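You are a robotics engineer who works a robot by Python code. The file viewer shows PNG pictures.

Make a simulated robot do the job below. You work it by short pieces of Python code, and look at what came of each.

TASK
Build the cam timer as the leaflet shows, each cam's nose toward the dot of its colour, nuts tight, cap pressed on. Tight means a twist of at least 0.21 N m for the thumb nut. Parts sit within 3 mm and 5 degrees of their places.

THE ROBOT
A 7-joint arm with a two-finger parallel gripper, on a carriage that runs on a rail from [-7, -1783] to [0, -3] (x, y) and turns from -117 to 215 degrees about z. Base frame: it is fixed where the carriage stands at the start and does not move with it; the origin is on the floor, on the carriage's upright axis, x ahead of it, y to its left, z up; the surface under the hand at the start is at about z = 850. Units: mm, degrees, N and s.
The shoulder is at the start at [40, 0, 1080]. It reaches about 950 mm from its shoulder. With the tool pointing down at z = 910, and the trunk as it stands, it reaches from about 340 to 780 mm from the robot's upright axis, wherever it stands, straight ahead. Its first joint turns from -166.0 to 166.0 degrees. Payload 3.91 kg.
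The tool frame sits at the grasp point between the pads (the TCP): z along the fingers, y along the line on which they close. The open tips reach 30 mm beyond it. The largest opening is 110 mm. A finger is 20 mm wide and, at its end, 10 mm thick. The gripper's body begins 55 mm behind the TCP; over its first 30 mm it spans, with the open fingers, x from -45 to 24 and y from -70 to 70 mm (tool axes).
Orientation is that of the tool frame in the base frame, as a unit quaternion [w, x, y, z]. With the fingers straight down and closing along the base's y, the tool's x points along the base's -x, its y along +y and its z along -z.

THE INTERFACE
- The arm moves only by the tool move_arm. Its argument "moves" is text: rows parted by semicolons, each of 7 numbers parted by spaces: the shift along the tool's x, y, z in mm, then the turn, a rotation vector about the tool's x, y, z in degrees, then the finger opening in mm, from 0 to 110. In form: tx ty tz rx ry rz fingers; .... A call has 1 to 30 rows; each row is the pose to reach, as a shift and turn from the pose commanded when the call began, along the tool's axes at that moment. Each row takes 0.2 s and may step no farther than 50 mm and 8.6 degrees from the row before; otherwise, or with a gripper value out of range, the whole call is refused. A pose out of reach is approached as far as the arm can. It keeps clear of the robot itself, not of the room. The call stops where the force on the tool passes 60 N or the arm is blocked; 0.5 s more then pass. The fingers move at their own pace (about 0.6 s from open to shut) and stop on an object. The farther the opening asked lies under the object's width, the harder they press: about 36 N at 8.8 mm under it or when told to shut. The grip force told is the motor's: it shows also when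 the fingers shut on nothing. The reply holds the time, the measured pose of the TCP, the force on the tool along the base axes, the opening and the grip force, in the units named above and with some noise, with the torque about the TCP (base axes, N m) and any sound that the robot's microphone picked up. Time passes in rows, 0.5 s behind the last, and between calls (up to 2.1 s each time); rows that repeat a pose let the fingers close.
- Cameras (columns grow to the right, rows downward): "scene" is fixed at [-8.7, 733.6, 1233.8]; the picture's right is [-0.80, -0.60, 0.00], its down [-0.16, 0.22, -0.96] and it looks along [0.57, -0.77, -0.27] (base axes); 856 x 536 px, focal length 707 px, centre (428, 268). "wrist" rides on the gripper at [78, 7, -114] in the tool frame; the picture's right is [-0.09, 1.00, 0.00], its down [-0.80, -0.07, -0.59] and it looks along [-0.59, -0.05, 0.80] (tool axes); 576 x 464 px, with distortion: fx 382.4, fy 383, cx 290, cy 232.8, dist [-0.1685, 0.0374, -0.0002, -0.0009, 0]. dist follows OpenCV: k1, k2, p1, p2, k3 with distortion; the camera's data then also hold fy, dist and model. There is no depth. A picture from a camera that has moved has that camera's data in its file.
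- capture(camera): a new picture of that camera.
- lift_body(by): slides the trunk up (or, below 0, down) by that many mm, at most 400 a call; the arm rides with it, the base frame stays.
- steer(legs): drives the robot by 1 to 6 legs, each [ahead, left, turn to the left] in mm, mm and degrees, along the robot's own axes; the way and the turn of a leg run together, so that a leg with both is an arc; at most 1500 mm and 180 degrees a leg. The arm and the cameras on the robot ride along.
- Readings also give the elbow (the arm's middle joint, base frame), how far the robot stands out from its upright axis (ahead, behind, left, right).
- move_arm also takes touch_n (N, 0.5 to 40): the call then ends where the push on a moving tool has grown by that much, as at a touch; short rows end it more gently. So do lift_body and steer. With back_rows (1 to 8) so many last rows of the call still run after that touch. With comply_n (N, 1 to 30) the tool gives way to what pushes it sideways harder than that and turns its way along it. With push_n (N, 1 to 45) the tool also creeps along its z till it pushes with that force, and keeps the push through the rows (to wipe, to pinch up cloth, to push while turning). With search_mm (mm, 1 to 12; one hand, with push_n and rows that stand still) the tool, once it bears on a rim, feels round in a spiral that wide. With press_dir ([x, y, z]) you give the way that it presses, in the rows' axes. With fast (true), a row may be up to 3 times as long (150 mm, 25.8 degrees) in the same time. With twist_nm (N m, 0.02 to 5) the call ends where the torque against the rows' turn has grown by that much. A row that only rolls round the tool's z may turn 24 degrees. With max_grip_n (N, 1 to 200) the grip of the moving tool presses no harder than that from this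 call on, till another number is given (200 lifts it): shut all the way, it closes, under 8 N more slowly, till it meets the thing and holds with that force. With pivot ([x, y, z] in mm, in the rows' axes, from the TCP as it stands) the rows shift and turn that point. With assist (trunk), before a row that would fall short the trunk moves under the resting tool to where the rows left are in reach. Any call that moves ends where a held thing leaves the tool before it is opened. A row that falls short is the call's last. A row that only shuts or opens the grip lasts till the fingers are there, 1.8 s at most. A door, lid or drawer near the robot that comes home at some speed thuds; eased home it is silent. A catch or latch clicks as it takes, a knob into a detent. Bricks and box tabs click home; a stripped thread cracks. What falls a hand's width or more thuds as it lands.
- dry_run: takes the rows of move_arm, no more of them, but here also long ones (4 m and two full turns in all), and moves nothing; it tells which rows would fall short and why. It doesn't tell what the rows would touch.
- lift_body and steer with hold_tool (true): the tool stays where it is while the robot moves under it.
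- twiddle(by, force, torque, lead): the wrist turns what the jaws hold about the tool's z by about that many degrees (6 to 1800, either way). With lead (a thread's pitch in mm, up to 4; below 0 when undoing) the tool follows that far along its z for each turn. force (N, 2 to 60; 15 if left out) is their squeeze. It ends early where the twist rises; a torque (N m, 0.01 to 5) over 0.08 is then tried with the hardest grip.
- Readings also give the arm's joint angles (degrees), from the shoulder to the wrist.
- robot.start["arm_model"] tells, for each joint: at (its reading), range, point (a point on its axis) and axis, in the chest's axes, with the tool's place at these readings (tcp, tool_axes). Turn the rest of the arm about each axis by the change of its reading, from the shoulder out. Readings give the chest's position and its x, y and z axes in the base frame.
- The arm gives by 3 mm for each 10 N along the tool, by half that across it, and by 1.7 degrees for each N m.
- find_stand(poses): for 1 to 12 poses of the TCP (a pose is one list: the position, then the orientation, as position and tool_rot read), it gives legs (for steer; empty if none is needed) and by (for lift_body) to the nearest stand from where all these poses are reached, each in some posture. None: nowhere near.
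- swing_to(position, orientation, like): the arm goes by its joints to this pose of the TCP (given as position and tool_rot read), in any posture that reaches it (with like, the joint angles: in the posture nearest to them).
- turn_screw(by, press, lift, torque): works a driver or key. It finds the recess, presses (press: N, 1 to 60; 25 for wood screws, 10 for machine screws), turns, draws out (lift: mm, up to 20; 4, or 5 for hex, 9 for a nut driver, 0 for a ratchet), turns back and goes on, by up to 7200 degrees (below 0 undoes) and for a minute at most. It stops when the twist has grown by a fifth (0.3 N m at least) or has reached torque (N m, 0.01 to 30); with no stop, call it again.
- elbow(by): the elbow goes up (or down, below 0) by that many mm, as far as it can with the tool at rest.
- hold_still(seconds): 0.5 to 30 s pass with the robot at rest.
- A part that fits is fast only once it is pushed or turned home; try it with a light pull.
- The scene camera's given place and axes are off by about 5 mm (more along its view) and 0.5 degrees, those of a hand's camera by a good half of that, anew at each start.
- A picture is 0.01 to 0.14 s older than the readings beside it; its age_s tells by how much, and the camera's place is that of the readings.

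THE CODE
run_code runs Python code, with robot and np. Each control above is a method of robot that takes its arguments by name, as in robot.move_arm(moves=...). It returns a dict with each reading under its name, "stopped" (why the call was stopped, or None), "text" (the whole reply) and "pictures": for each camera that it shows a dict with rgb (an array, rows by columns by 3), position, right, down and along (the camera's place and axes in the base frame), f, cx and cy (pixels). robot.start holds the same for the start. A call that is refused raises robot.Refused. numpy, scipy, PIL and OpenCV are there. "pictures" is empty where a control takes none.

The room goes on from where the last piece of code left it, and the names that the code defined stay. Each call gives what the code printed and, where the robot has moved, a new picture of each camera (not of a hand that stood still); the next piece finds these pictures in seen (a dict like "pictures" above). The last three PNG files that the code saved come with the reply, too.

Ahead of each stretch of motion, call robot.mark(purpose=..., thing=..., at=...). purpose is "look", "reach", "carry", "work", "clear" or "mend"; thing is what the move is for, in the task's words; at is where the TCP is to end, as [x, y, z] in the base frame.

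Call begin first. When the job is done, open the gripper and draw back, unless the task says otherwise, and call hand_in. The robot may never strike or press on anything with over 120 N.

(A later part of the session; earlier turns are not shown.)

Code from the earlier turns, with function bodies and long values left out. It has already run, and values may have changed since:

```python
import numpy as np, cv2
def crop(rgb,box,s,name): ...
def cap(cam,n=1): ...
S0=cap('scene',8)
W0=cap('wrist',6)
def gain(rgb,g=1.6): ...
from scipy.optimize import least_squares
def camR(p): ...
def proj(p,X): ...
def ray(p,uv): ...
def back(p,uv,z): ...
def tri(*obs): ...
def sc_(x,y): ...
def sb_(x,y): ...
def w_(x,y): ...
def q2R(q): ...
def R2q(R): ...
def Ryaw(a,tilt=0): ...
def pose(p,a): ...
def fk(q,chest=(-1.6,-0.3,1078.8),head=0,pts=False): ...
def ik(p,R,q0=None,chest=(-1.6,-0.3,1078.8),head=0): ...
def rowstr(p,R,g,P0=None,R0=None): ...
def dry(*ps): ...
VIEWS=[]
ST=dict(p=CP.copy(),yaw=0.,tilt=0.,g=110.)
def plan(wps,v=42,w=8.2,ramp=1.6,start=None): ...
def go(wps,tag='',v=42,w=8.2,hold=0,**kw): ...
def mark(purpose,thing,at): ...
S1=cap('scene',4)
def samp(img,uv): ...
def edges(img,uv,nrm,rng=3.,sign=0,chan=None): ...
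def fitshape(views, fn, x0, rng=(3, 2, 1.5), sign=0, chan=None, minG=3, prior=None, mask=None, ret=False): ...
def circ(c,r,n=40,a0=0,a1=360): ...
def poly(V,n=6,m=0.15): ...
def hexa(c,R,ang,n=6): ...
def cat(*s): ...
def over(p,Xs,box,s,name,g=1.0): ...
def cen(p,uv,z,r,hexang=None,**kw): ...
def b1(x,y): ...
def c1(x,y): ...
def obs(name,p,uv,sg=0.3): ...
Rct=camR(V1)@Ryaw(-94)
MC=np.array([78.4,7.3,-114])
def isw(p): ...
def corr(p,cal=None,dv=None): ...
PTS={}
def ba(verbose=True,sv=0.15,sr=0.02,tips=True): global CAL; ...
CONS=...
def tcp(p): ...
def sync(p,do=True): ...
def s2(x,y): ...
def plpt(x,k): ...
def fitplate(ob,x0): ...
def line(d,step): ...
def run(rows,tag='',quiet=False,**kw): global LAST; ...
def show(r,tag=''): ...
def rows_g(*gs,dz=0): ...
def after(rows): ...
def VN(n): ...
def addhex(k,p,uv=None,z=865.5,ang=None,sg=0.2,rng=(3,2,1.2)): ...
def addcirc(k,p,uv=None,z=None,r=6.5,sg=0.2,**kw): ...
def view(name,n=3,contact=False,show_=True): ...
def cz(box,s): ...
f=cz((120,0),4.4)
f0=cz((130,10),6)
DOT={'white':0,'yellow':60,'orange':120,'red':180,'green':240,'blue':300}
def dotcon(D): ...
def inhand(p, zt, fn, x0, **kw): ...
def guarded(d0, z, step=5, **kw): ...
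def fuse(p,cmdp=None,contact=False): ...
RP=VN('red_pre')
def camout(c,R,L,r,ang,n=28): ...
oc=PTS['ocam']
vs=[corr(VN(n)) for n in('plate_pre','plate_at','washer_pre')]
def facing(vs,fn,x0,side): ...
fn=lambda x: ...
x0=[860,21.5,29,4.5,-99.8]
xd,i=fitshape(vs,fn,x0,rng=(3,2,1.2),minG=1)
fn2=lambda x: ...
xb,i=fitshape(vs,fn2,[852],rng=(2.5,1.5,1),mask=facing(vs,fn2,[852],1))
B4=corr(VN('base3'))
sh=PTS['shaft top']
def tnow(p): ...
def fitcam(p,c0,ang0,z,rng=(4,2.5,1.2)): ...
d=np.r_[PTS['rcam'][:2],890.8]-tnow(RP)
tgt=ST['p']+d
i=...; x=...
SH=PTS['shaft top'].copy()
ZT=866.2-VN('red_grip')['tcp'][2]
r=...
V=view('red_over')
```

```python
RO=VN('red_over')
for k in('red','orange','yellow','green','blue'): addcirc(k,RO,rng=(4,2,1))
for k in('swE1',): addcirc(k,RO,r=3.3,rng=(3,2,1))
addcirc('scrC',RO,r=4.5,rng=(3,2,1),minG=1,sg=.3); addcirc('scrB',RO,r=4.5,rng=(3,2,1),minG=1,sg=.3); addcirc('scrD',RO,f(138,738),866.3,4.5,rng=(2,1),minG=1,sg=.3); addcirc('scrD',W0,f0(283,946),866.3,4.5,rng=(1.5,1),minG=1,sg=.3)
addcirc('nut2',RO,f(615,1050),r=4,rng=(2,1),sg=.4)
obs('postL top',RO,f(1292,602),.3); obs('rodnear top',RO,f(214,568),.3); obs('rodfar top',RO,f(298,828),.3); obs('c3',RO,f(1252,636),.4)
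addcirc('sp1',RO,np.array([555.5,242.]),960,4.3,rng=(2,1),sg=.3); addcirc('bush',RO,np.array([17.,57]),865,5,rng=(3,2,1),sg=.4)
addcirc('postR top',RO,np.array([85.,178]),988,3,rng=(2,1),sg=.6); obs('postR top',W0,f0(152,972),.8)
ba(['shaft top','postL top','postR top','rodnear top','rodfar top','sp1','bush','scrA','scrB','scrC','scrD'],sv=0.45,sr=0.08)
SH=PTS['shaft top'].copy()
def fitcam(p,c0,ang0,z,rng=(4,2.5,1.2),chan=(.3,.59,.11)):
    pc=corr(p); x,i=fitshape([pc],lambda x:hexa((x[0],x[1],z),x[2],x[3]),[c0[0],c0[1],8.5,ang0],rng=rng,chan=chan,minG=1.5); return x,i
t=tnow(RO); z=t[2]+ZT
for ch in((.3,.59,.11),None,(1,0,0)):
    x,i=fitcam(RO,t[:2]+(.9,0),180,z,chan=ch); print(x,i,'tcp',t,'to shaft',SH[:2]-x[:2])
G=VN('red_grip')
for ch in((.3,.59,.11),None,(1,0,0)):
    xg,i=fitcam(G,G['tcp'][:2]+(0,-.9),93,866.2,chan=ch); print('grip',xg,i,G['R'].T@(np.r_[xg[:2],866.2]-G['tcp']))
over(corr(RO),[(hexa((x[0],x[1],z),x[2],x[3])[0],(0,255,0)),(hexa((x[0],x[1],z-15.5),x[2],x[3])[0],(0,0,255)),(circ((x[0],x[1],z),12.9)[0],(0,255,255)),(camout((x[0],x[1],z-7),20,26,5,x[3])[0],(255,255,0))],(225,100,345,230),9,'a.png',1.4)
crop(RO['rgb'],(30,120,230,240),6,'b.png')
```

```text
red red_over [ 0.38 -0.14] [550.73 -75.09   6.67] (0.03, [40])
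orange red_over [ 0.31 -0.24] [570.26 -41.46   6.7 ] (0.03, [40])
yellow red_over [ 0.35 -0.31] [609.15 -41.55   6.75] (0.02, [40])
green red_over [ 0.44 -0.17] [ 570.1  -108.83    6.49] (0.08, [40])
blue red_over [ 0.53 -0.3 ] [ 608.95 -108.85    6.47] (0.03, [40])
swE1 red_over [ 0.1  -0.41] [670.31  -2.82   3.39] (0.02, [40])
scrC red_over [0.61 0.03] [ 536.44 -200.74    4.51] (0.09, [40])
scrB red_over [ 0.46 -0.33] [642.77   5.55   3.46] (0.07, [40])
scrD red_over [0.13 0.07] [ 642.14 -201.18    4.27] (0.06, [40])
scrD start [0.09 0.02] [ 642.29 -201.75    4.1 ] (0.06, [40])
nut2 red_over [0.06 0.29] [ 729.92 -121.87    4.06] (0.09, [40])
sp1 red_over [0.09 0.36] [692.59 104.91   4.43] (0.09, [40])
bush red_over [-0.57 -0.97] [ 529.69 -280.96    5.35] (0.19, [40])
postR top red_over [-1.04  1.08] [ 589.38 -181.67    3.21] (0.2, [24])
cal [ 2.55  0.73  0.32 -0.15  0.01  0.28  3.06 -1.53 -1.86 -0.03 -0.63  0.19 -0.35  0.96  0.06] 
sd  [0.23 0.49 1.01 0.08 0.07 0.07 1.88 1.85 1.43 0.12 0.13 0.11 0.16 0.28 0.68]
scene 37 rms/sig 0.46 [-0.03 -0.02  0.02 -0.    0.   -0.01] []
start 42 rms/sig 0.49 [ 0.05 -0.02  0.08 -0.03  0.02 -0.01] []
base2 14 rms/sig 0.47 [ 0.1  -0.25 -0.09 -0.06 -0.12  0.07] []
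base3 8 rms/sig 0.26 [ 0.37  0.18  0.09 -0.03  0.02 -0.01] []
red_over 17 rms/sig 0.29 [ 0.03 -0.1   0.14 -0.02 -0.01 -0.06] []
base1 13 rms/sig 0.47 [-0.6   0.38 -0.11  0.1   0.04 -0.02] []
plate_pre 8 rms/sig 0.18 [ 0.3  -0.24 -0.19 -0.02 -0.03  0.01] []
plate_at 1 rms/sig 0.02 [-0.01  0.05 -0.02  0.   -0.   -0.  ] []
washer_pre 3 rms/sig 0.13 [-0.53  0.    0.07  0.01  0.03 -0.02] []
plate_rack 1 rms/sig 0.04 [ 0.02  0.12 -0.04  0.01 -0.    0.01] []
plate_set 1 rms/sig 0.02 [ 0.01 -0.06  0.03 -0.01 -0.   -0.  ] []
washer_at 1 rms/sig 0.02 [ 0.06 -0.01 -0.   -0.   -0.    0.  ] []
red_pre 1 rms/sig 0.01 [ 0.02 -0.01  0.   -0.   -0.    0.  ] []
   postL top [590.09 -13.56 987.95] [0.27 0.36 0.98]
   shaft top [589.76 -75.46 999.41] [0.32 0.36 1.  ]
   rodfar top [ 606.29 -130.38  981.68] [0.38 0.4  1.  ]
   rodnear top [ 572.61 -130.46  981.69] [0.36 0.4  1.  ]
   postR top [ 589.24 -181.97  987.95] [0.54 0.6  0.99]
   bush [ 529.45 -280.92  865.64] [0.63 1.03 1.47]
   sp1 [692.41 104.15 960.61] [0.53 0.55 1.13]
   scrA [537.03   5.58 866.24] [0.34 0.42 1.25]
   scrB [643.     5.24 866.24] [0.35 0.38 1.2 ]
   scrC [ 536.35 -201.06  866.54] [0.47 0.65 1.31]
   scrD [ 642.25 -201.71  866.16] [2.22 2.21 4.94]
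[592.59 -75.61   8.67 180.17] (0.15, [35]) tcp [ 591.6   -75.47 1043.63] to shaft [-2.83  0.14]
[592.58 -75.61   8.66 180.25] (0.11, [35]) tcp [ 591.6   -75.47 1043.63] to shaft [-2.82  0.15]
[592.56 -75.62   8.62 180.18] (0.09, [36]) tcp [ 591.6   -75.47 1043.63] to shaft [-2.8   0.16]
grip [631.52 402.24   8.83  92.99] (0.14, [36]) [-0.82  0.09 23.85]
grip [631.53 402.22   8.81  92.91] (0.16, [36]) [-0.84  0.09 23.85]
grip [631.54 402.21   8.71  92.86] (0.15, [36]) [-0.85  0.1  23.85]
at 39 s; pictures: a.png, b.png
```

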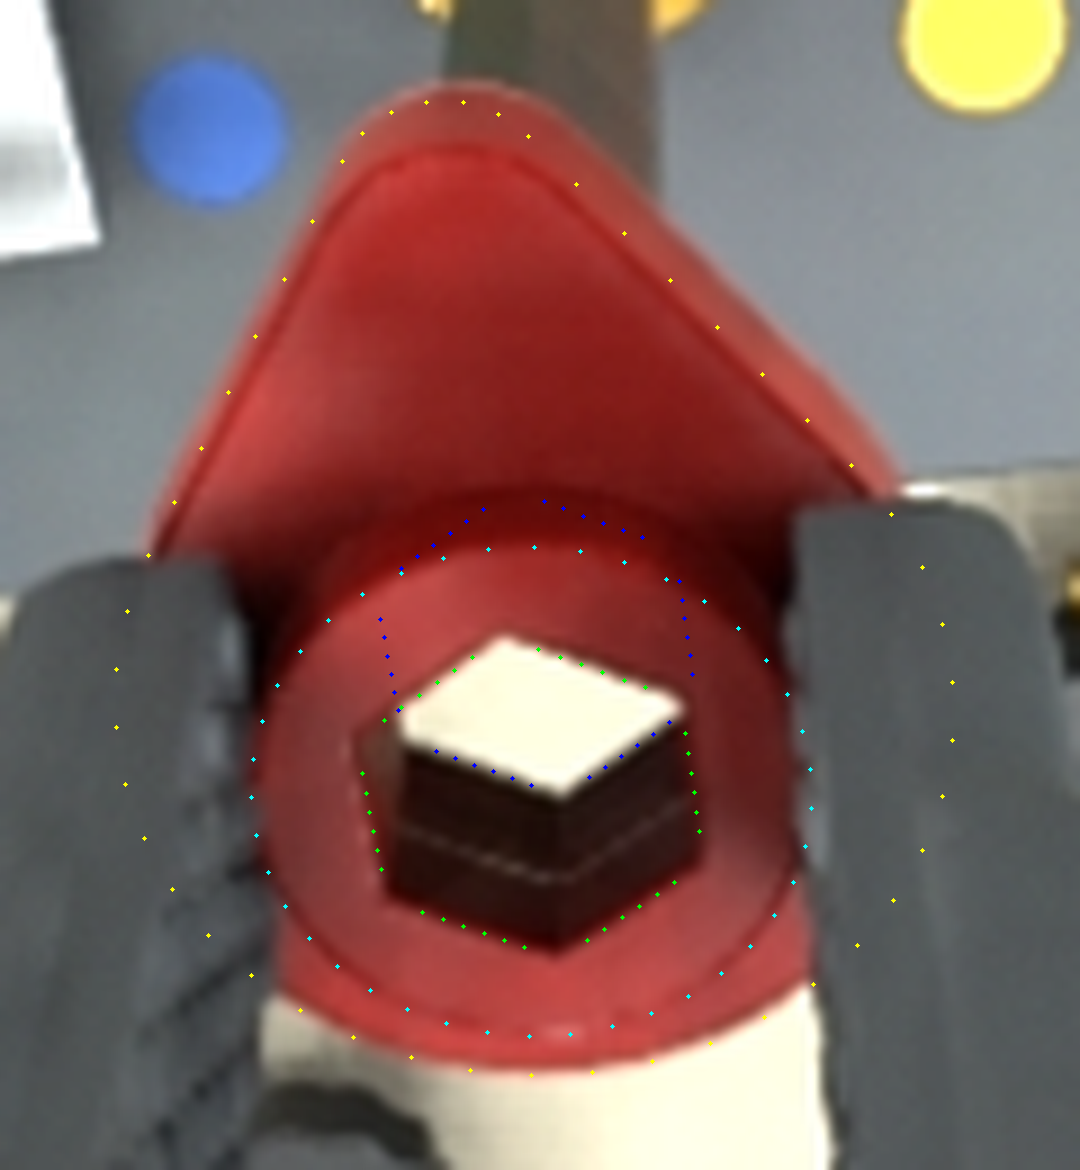

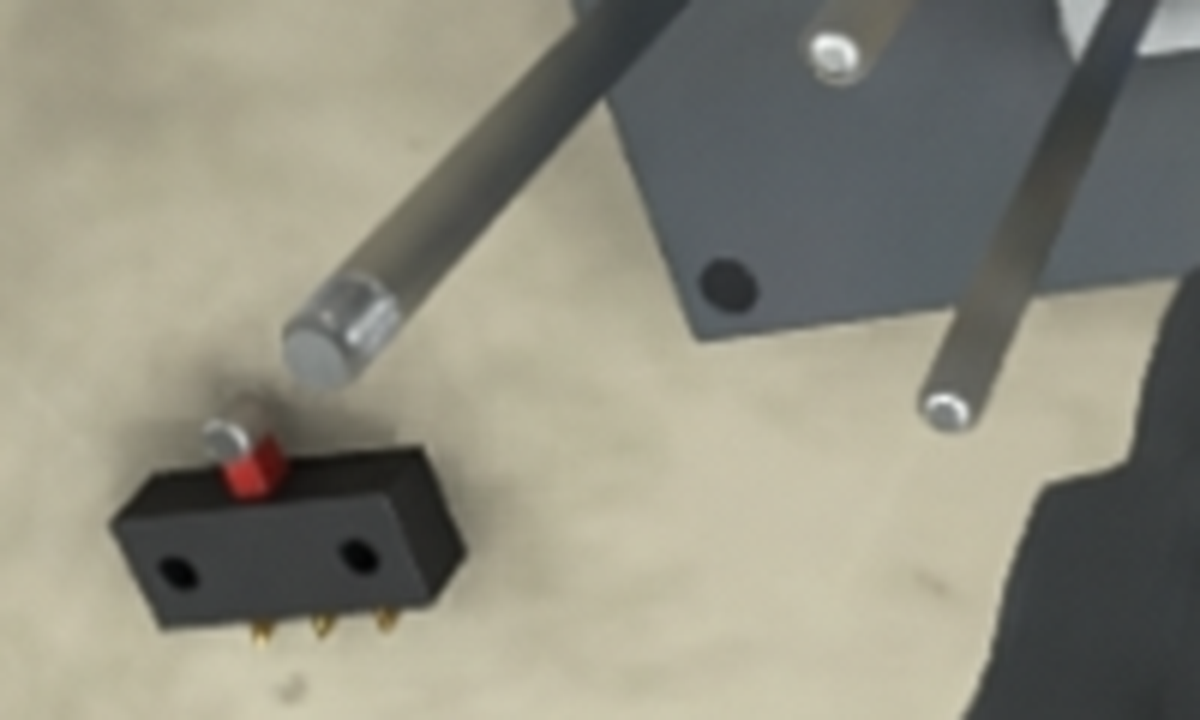

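```python
LM={k:6.65 for k in DOT}; LM.update(scrA=4.5,scrB=4.5,scrC=4.5,scrD=4.5)
def locate(p,extra=(),verbose=True,names=None,add=False):
    p.pop('dv',None); ob=[]
    for it,rng in enumerate(((5,3,1.5),(1.5,1))):
        pc=corr(p); ob=[(PTS[k],np.array(uv,float),sg,k) for k,uv,sg in extra]
        for k,r0 in LM.items():
            if names is not None and k not in names: continue
            X=PTS[k]; uv=proj(pc,X)[0]
            if not(8<uv[0]<568 and 8<uv[1]<270) or (X-pc['position'])@pc['along']<50: continue
            try:
                x,i,E=fitshape([pc],lambda x:circ((x[0],x[1],X[2]),x[2]),[X[0],X[1],r0],rng=rng,minG=4 if k in DOT else 1.2,ret=True,prior=[0,0,1.5])
            except Exception as ex: continue
            e,n,ok=E[0]; res=np.abs(((proj(pc,circ((x[0],x[1],X[2]),x[2])[0])-e)*n).sum(1)); good=(ok&(res<0.3)).sum()
            if good>=24 and abs(x[2]-r0)<0.45 and np.linalg.norm(x[:2]-X[:2])<(4 if it==0 else 1.0): ob.append((X,proj(pc,(x[0],x[1],X[2]))[0],(0.12 if good>=36 else 0.25)*(1 if k in DOT else 1.8),k))
        if not ob: print('  no landmarks'); return
        def g(d): return np.r_[np.concatenate([(proj(corr(p,None,d),X)[0]-uv)/sg for X,uv,sg,k in ob]),d/np.array([.5]*3+[.07]*3)]
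        s=least_squares(g,np.zeros(6),loss='soft_l1',f_scale=1.5); p['dv']=s.x
    if add:
        for X,uv,sg,k in ob: obs(k,p,uv,max(sg,.2))
    if verbose: print('  located',p['name'],[o[3] for o in ob],'dv',s.x,'rms %.2f'%np.sqrt((s.fun[:-6]**2).mean()),'tcp',tnow(p),'err',tnow(p)-p['st']['p'])
r=run(guarded((-2.8,0.15),1012.5,step=4),'thread',touch_n=5)
V=view('red_pin'); locate(V)
t=tnow(V); x,i=fitcam(V,t[:2]+(.9,0),180,t[2]+ZT,rng=(2,1.2)); print(x,i,'to shaft',SH[:2]-x[:2],'by tcp',SH[:2]-t[:2]-(.97,-.14))
z=t[2]+ZT
over(corr(V),[(hexa((x[0],x[1],z),x[2],x[3])[0],(0,255,0)),(circ(SH,3.6)[0],(0,0,255))],(225,100,345,230),9,'a.png',1.4)
```

```text
thread t 40.5 pos [587.0, -75.0, 1011.9] cmd [ 587.87  -75.36 1012.5 ] F [0.0, 0.4, -1.1] M [-0.02, 0.01, 0.01] gap 24.9 15.2 q [11.8, 31.6, 5.6, 91.9, -3.6, 56.5, -1.9]
  view red_pin tcp [ 588.07  -75.32 1012.25] cam-cmd [ 1.37 -0.25 -0.02] read-cmd [-0.87  0.36 -0.6 ] rot [-0.02 -0.28 -0.14]
  located red_pin ['yellow', 'orange', 'red', 'green', 'blue', 'scrC', 'scrD'] dv [0.09 0.58 0.37 0.02 0.   0.02] rms 0.75 tcp [ 588.16  -74.73 1012.62] err [0.29 0.63 0.12]
[589.28 -74.67   8.78 179.95] (0.22, [33]) to shaft [ 0.47 -0.79] by tcp [ 0.62 -0.59]
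at 41 s; pictures: scene, wrist, a.png
```

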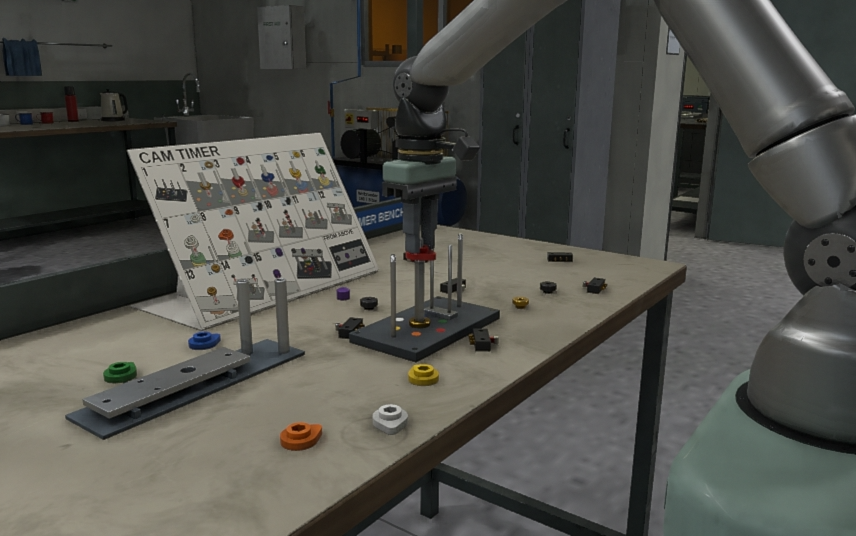

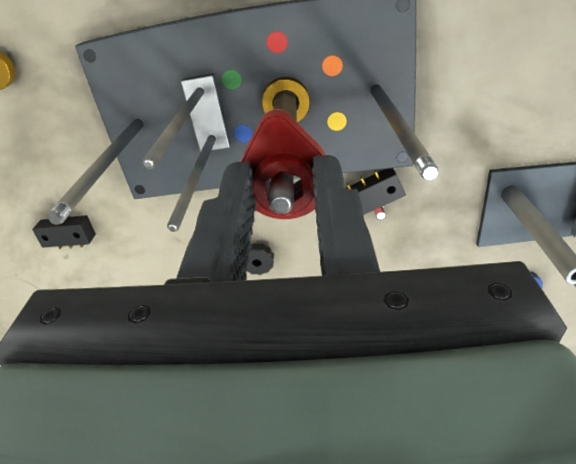

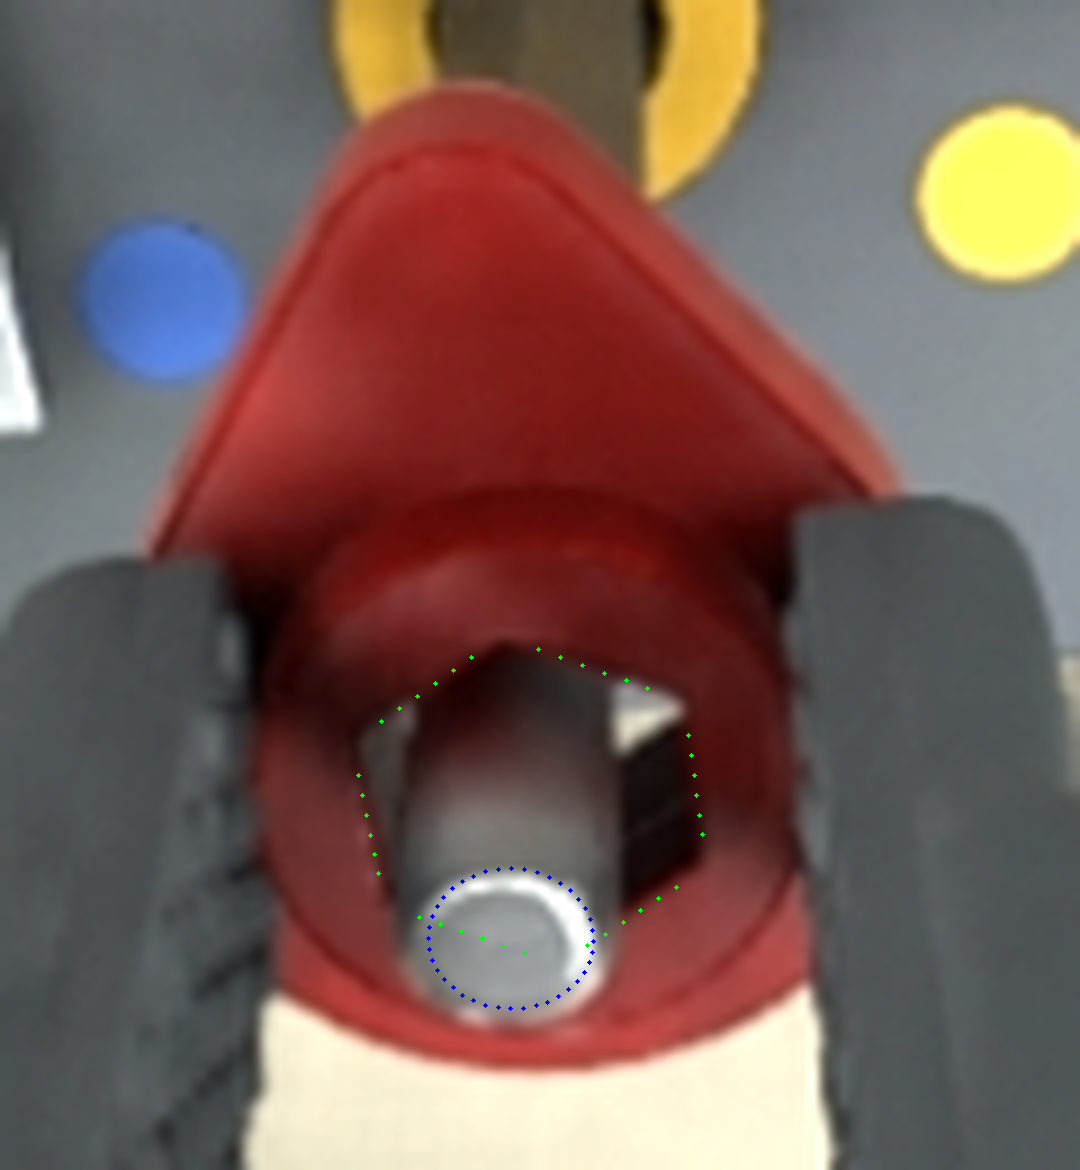

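```python
obs('shaft top',V,np.array([225+503/9-.5,100+945/9-.5]),.6)
r=run(np.vstack([guarded((0.55,-0.7),1000.5,step=3),guarded((0.55,-0.7),948,step=5)[3:]]),'slide',touch_n=7)
V=view('red_low'); locate(V)
crop(V['rgb'],(160,20,410,290),4.4,'a.png',)
```

```text
slide t 43.8 pos [588.1, -76.7, 946.9] cmd [588.42 -76.06 948.  ] F [-1.4, 1.7, 1.0] M [0.05, 0.01, -0.01] gap 24.9 15.4 q [11.6, 36.8, 5.1, 94.5, -4.1, 48.8, -1.7]
  view red_low tcp [588.91 -76.56 947.33] cam-cmd [ 1.53 -0.57 -0.53] read-cmd [-0.32 -0.64 -1.1 ] rot [ 0.02 -0.13 -0.06]
  located red_low ['yellow', 'orange', 'red', 'green', 'scrA', 'scrC'] dv [-0.1   0.7   0.88 -0.01  0.   -0.02] rms 0.44 tcp [588.82 -75.86 948.22] err [0.4  0.2  0.22]
at 44 s; pictures: scene, wrist, a.png
```

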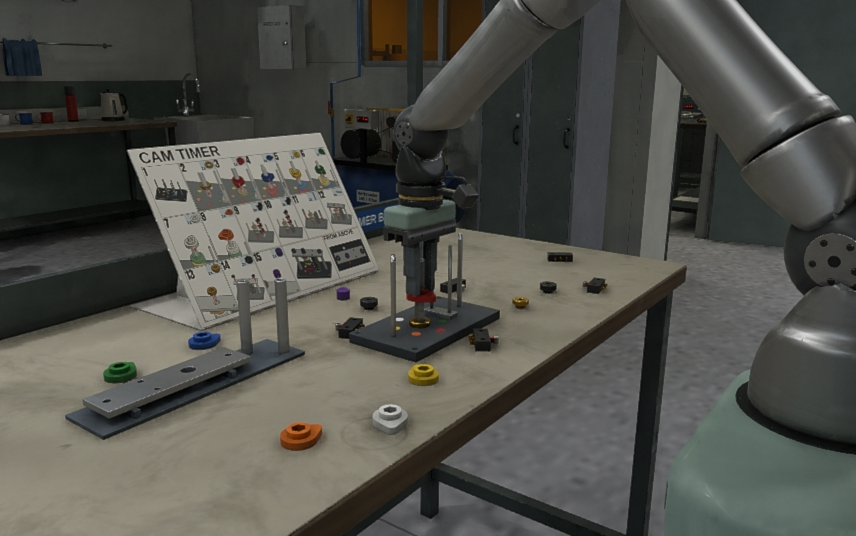

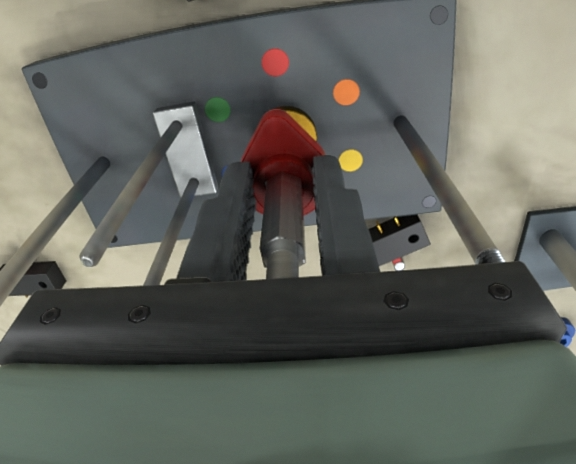

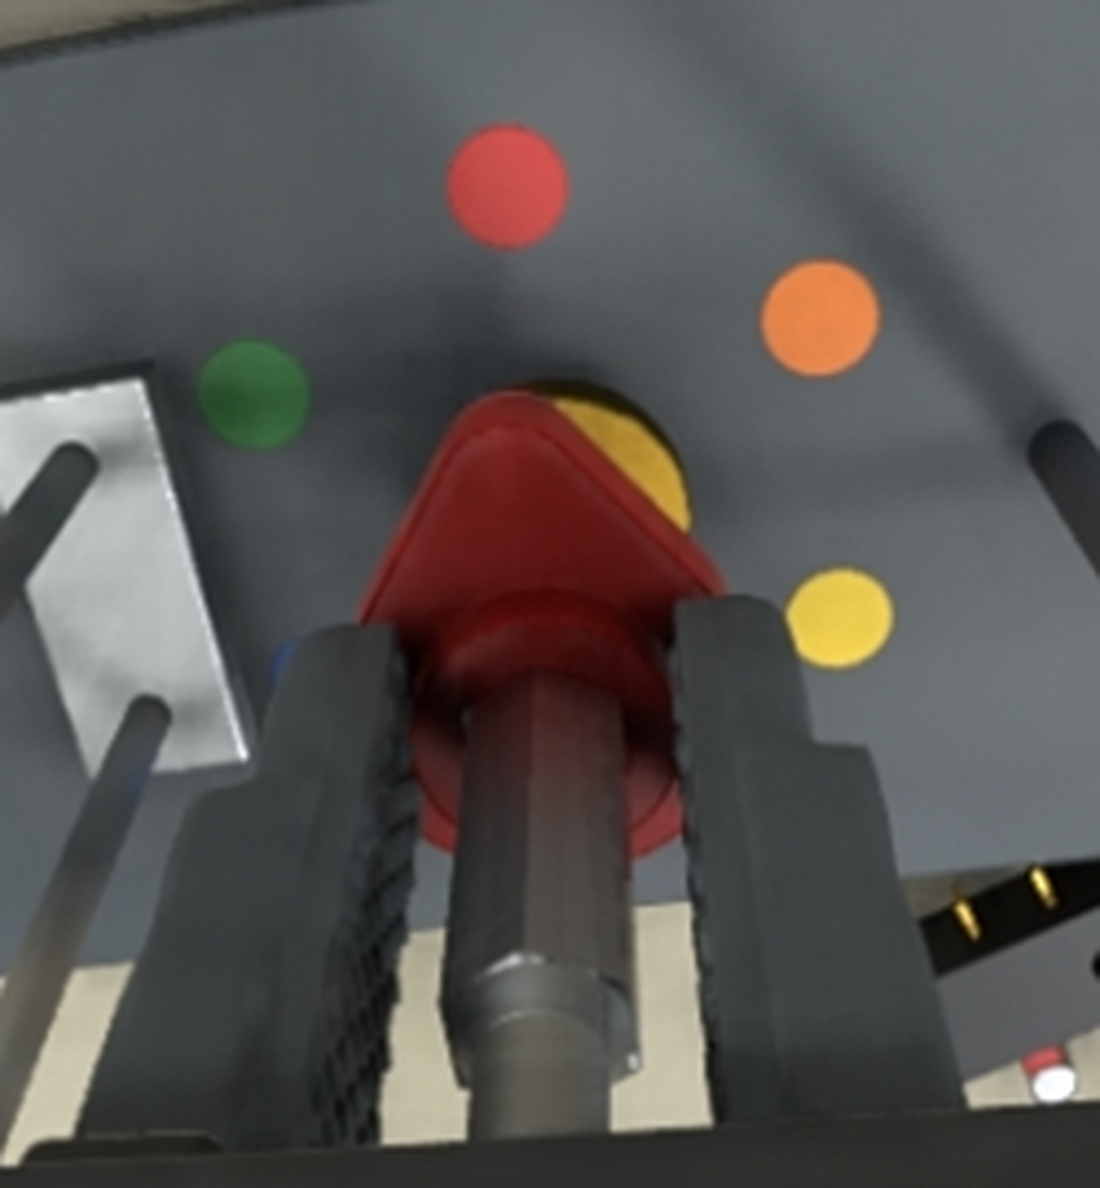

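```python
S6=cap('scene',3)
mark('clear','red cam',(588.4,-76,1042))
r=run(rows_g(28,38),'release')
V=view('red_rel'); S7=cap('scene',3)
def handpts():
    e=[]
    def box(lo,hi,R=np.eye(3),o=np.zeros(3),n=8):
        c=[np.array([a,b,d]) for a in(lo[0],hi[0]) for b in(lo[1],hi[1]) for d in(lo[2],hi[2])]
        return np.vstack([np.linspace(c[i],c[j],n) for i in range(8) for j in range(i) if (c[i]!=c[j]).sum()==1])@R+o
    return box((-24,-70,-97),(24,70,-55),n=14),box((-13,-13,-26),(13,13,0),Rct,MC)
def ovhand(Simg,p,box,s,name):
    c=corr(S0); c['rgb']=Simg['rgb']; t=tnow(p); a,b=handpts()
    over(c,[(a@p['R'].T+t,(255,0,0)),(b@p['R'].T+t,(0,255,0))],box,s,name,1.8)
ovhand(S6,VN('red_low'),(370,150,500,280),9,'a.png')
ovhand(S1,VN('plate_pre'),(115,160,295,290),7,'b.png')
crop(gain(S7['rgb']),(370,270,480,350),10,'c.png')
```

```text
release t 44.6 pos [590.6, -76.2, 947.8] cmd [588.42 -76.06 948.  ] F [0.5, 0.7, 0.0] M [0.01, -0.01, 0.01] gap 38.4 0.0 q [11.7, 37.0, 5.1, 94.2, -4.0, 49.0, -1.9]
   | mean force: [-0.6, 0.98, 0.34]
  view red_rel tcp [590.14 -76.88 947.91] cam-cmd [ 2.04 -1.88 -0.02] read-cmd [ 2.18 -0.14 -0.2 ] rot [-0.   -0.13 -0.1 ]
at 45 s; pictures: scene, wrist, a.png, b.png, c.png
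```

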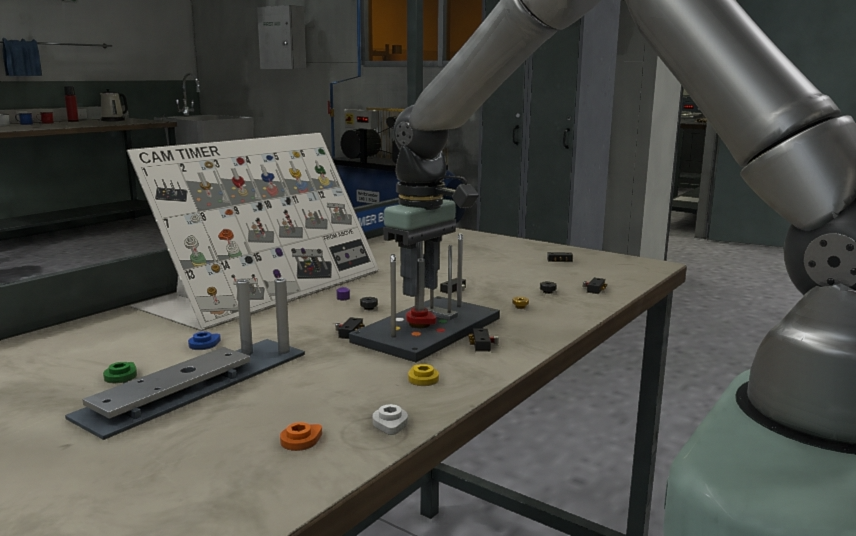

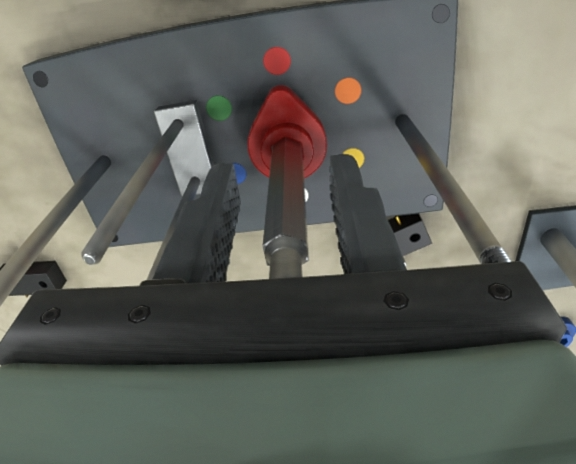

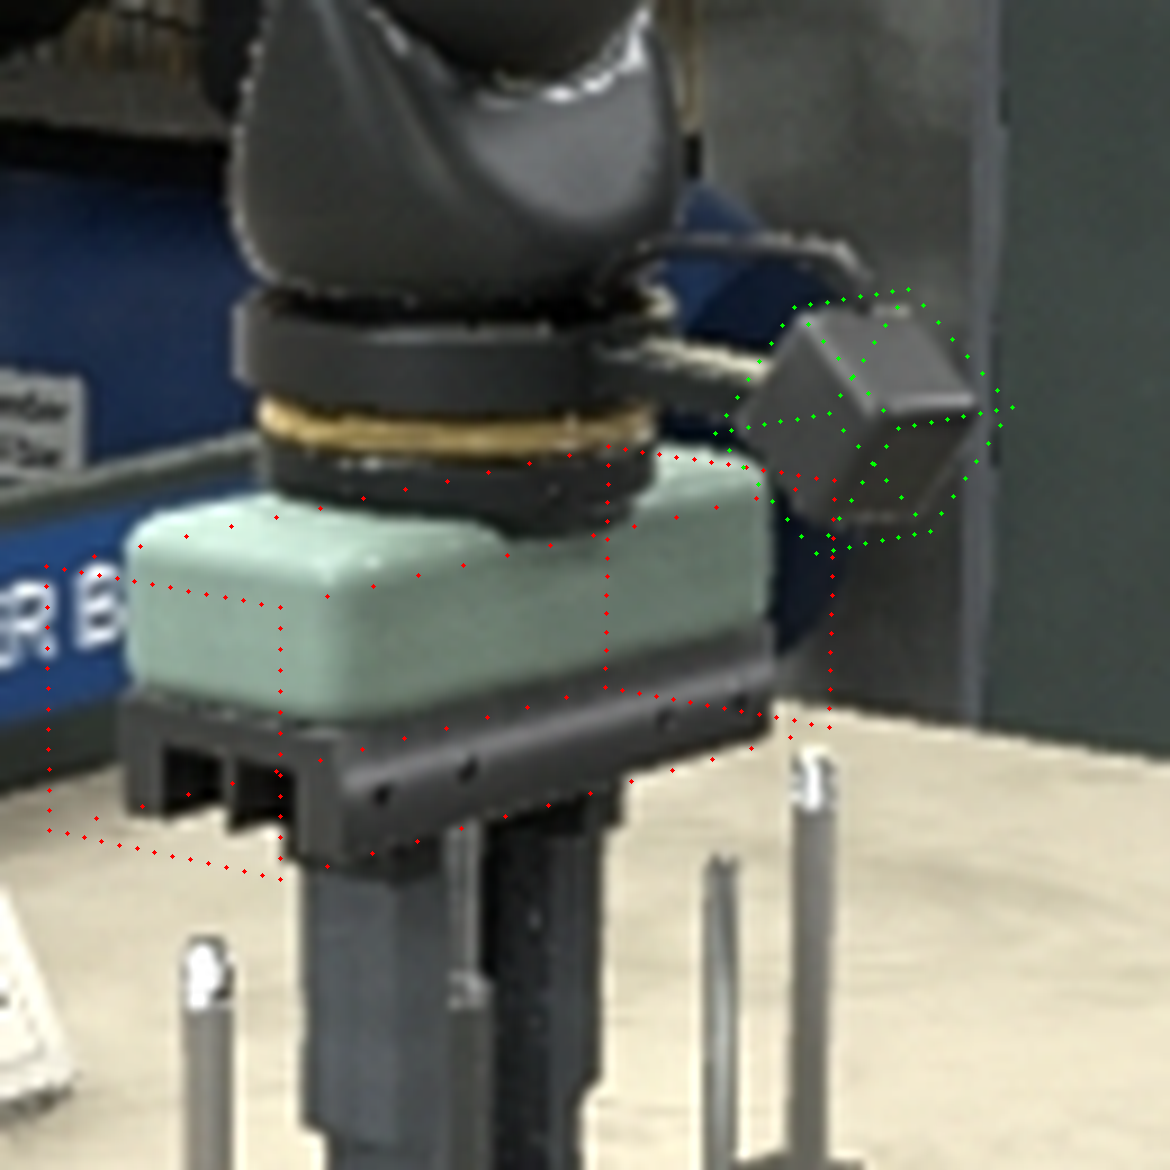

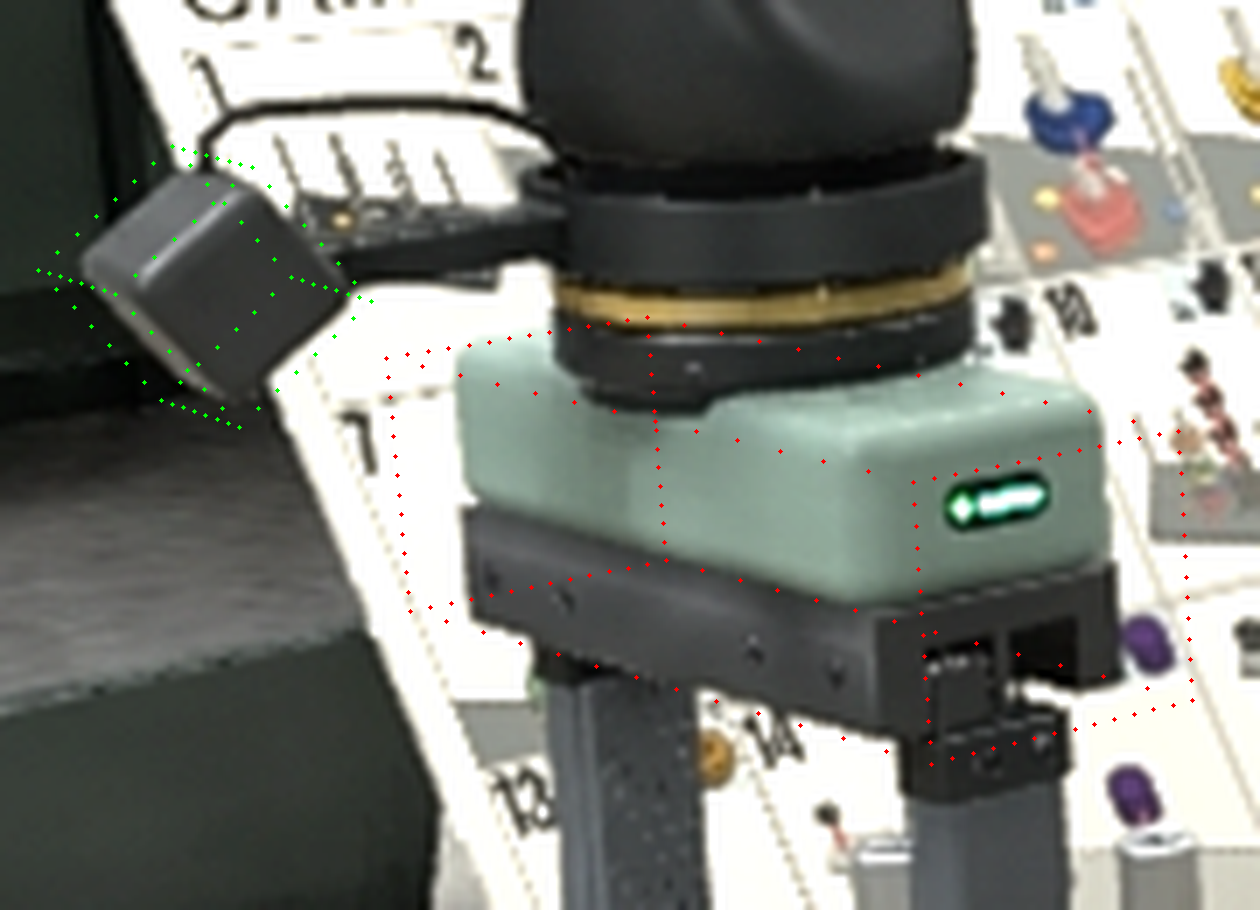

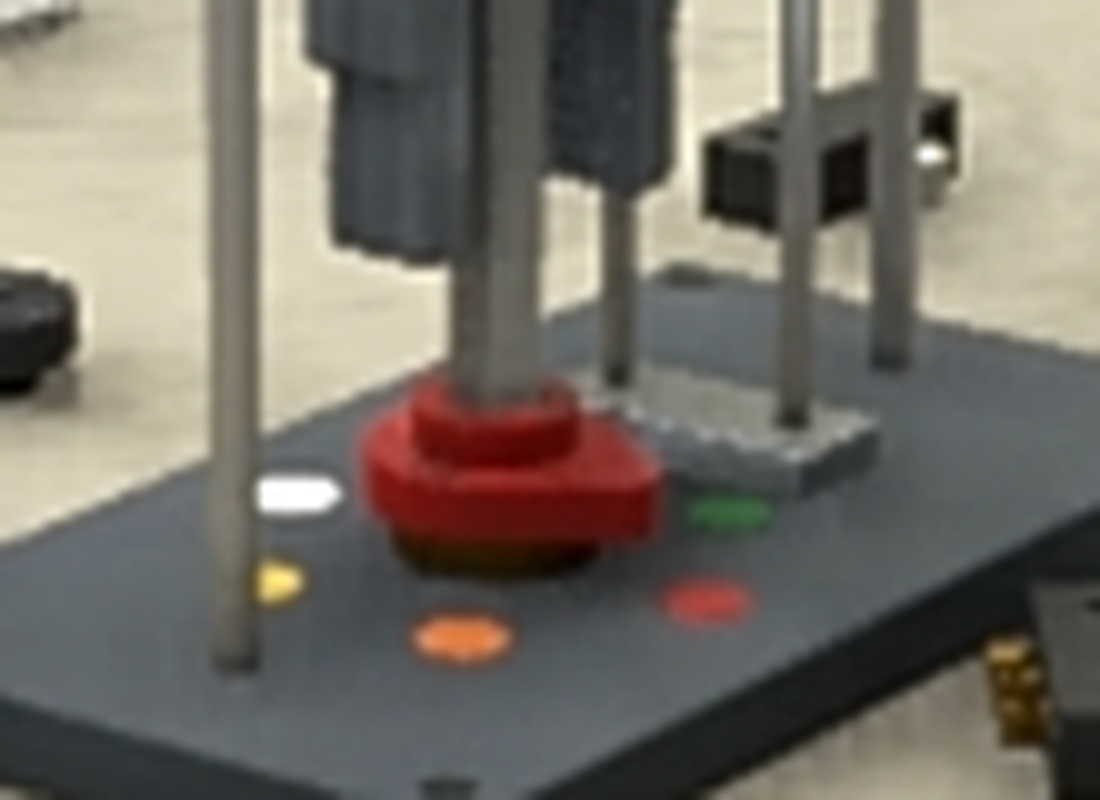

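```python
OBST={'shaft':(PTS['shaft top'],4.9),'hex':(np.r_[PTS['shaft top'][:2],969],8.2),'postL':(PTS['postL top'],4.1),'postR':(PTS['postR top'],4.1),'rodn':(PTS['rodnear top'],2.8),'rodf':(PTS['rodfar top'],2.8),'sp1':(PTS['sp1'],8.2),'sp2':(PTS['sp2'],8.2)}
# leaflet plane from the scene picture
Sc=corr(S0); LA=back(Sc,(202,329),851); LB=back(Sc,(378,271),851)
def lf(x): 
    u=np.array([np.cos(x[0]),0,np.sin(x[0])])*x[1]; return np.r_[proj(Sc,LA+u)[0]-(127,149),proj(Sc,LB+u)[0]-(321,133)]
sl=least_squares(lf,[1.,280]); LU=np.array([np.cos(sl.x[0]),0,np.sin(sl.x[0])])*sl.x[1]; print(LA,LB,np.degrees(sl.x[0]),sl.x[1],sl.fun)
def obpts():
    o={k:(np.array([[p[0],p[1],z] for z in np.r_[np.arange(p[2],866,-3.)]]),r) for k,(p,r) in OBST.items()}
    o['leaflet']=(np.array([LA+(LB-LA)*a+LU*b for a in np.linspace(0,1,60) for b in np.linspace(0,1,40)]),0)
    return o
def clear(rows,skip=(),pr=True):
    O=obpts(); best={}
    A=np.vstack([np.linspace(a,b,5) for a,b in zip(rows[:-1],rows[1:])]) if len(rows)>1 else rows
    for n,x in enumerate(A):
        R=Ryaw(x[3],x[4]); g=x[5]/2
        B={'body':((-45,-max(55,g+16),-100),(24,max(55,g+16),-55)),'f1':((-10,g,0),(10,g+10,30)),'f2':((-10,-g-10,0),(10,-g,30)),'f1b':((-11,g,-55),(11,g+16,0)),'f2b':((-11,-g-16,-55),(11,-g,0)),'wrist':((-40,-40,-250),(40,40,-100)),'arm':((30,-3,-132),(80,17,-117)),'cam':((-13,-13,-26),(13,13,0))}
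        for k,(P,r) in O.items():
            if k in skip: continue
            T=(P-x[:3])@R
            for b,(lo,hi) in B.items():
                Tb=(T-MC)@Rct.T if b=='cam' else T
                dv=np.maximum(np.maximum(np.array(lo)-Tb,Tb-np.array(hi)),0); dw=(dv@Rct if b=='cam' else dv)@R.T
                d=np.hypot(np.maximum(np.hypot(dw[:,0],dw[:,1])-r,0),dw[:,2]).min()
                if k not in best or d<best[k][0]: best[k]=(round(float(d),1),b,n//5)
    if pr: print('  clearance',{k:v for k,v in best.items() if v[0]<40})
    return best
def dryrows(rows):
    R0=Ryaw(ST['yaw'],ST['tilt']); return robot.dry_run(moves='; '.join(rowstr(x[:3],Ryaw(x[3],x[4]),x[5],ST['p'],R0) for x in rows[:30]))['text']
def camgrasp(c,yaw,tilt,xo):
    R=Ryaw(yaw,tilt); zc=859.2+0.7+(10-xo)*abs(np.sin(np.radians(tilt)))
    return np.array([c[0],c[1],zc])-R@np.array([xo,0,30])
for yaw,tl in((10,-15),(10,-16),(5,-16),(0,-16)):
    g=camgrasp(PTS['bcam'],yaw,tl,3.5); q,e=ik(g,Ryaw(yaw,tl),[-10,70,0,40,0,60,0]); print(yaw,tl,g,q,e); clear(np.array([np.r_[g,yaw,tl,38]]))
gb=camgrasp(PTS['bcam'],6,-16,3.5); zb=Ryaw(6,-16)[:,2]
wps=[dict(z=1075,r=30),dict(p=(gb[0]-14,gb[1]-10,1055),yaw=6,tilt=-16,r=70),dict(p=gb+(-3,0,35))]
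rows=plan(wps); print(len(rows)); clear(rows); print(dryrows(rows))
```

```text
[867.62 109.68 851.  ] [ 862.36 -304.75  851.  ] 60.61938717548189 302.84748882138285 [ 1.5   0.35 -1.53 -0.6 ]
10 -15 [811.85 146.74 891.47] [-10.83  74.54  -0.05  30.08  -0.19  60.38   0.89] 6.304912773839297e-05
  clearance {'sp1': (15.5, 'cam', 0), 'sp2': (20.1, 'wrist', 0), 'leaflet': (38.2, 'f2', 0)}
10 -16 [811.33 146.65 891.49] [-10.83  72.9   -0.06  33.58  -0.21  57.51   0.91] 2.6388648819052116e-05
  clearance {'sp1': (13.5, 'cam', 0), 'sp2': (18.1, 'wrist', 0), 'leaflet': (38.4, 'f2', 0)}
5 -16 [811.28 147.08 891.49] [-11.42  73.03  -0.66  33.32  -1.31  57.75   6.87] 3.047944887159644e-05
  clearance {'sp1': (21.7, 'cam', 0), 'sp2': (18.2, 'wrist', 0)}
0 -16 [811.26 147.5  891.49] [-11.99  73.38  -1.24  32.62  -2.41  58.36  12.78] 3.952399826444397e-05
  clearance {'sp1': (31.5, 'cam', 0), 'sp2': (18.0, 'wrist', 0)}
15
  clearance {'shaft': (13.4, 'f1', 0), 'hex': (10.1, 'f1', 0), 'postL': (23.4, 'f1b', 0), 'rodn': (17.4, 'f2b', 0), 'rodf': (17.9, 'f2b', 0), 'sp2': (35.6, 'body', 13)}
every row is in reach
at 45 s; pictures: scene, wrist
```

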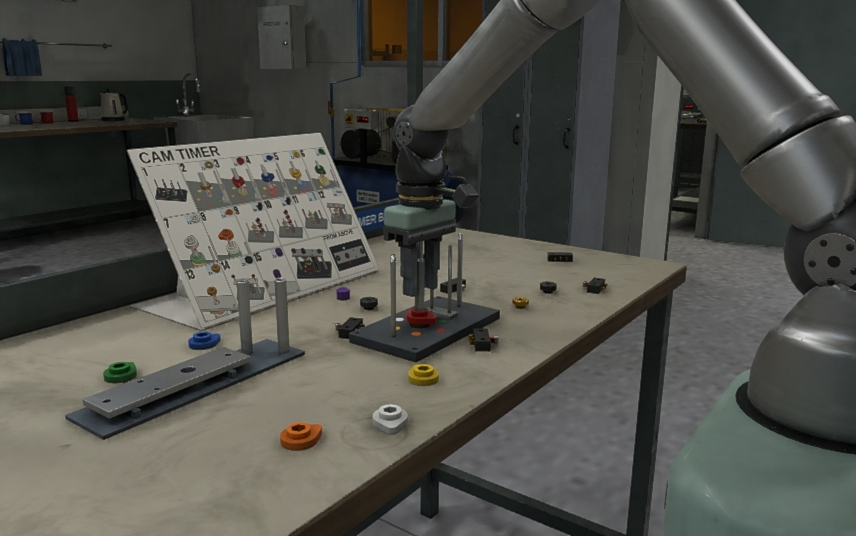

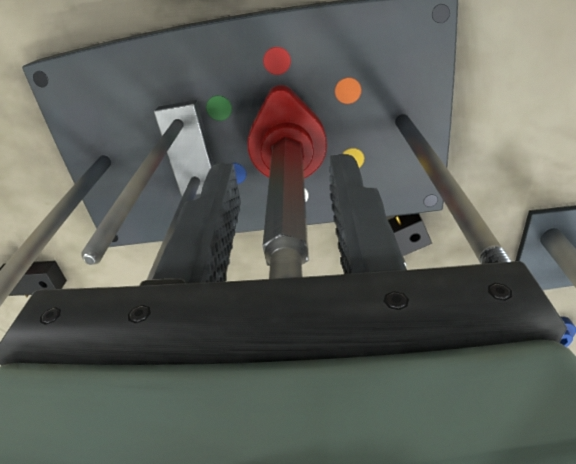

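```python
gb=camgrasp(PTS['bcam'],3,-16,3.5)
wps=[dict(z=1068,r=24),dict(p=(gb[0]-20,gb[1]-8,1035),yaw=3,tilt=-16,r=70),dict(p=gb+(-1,0,30))]
rows=plan(wps); clear(rows); print(dryrows(rows))
mark('reach','blue cam',gb)
r=run(rows,'to blue')
V=view('blue_pre')
x,i=fitcam(V,PTS['bcam'],-92.4,866.2,chan=(0,0,1)); print(x,i)
over(corr(V),[(hexa((x[0],x[1],866.2),x[2],x[3])[0],(0,255,0))],(215,80,355,220),8,'a.png',1.2)
```

```text
clearance {'shaft': (13.4, 'f1', 0), 'hex': (10.1, 'f1', 0), 'postL': (23.4, 'f1b', 0), 'rodn': (17.4, 'f2b', 0), 'rodf': (17.9, 'f2b', 0), 'sp2': (36.0, 'body', 12)}
every row is in reach
to blue t 47.9 pos [811.1, 147.9, 921.7] cmd [810.27 147.25 921.49] F [0.1, -0.9, 0.3] M [-0.02, -0.02, -0.08] gap 38.4 0.1 q [-10.0, 70.8, 5.3, 33.4, -8.3, 60.5, 11.0]
  view blue_pre tcp [811.06 147.71 921.35] cam-cmd [ 1.12  0.47 -0.56] read-cmd [0.83 0.65 0.21] rot [-0.17  0.16  0.15]
[816.08 147.06   8.46 -92.44] (0.12, [36])
at 48 s; pictures: scene, wrist, a.png
```

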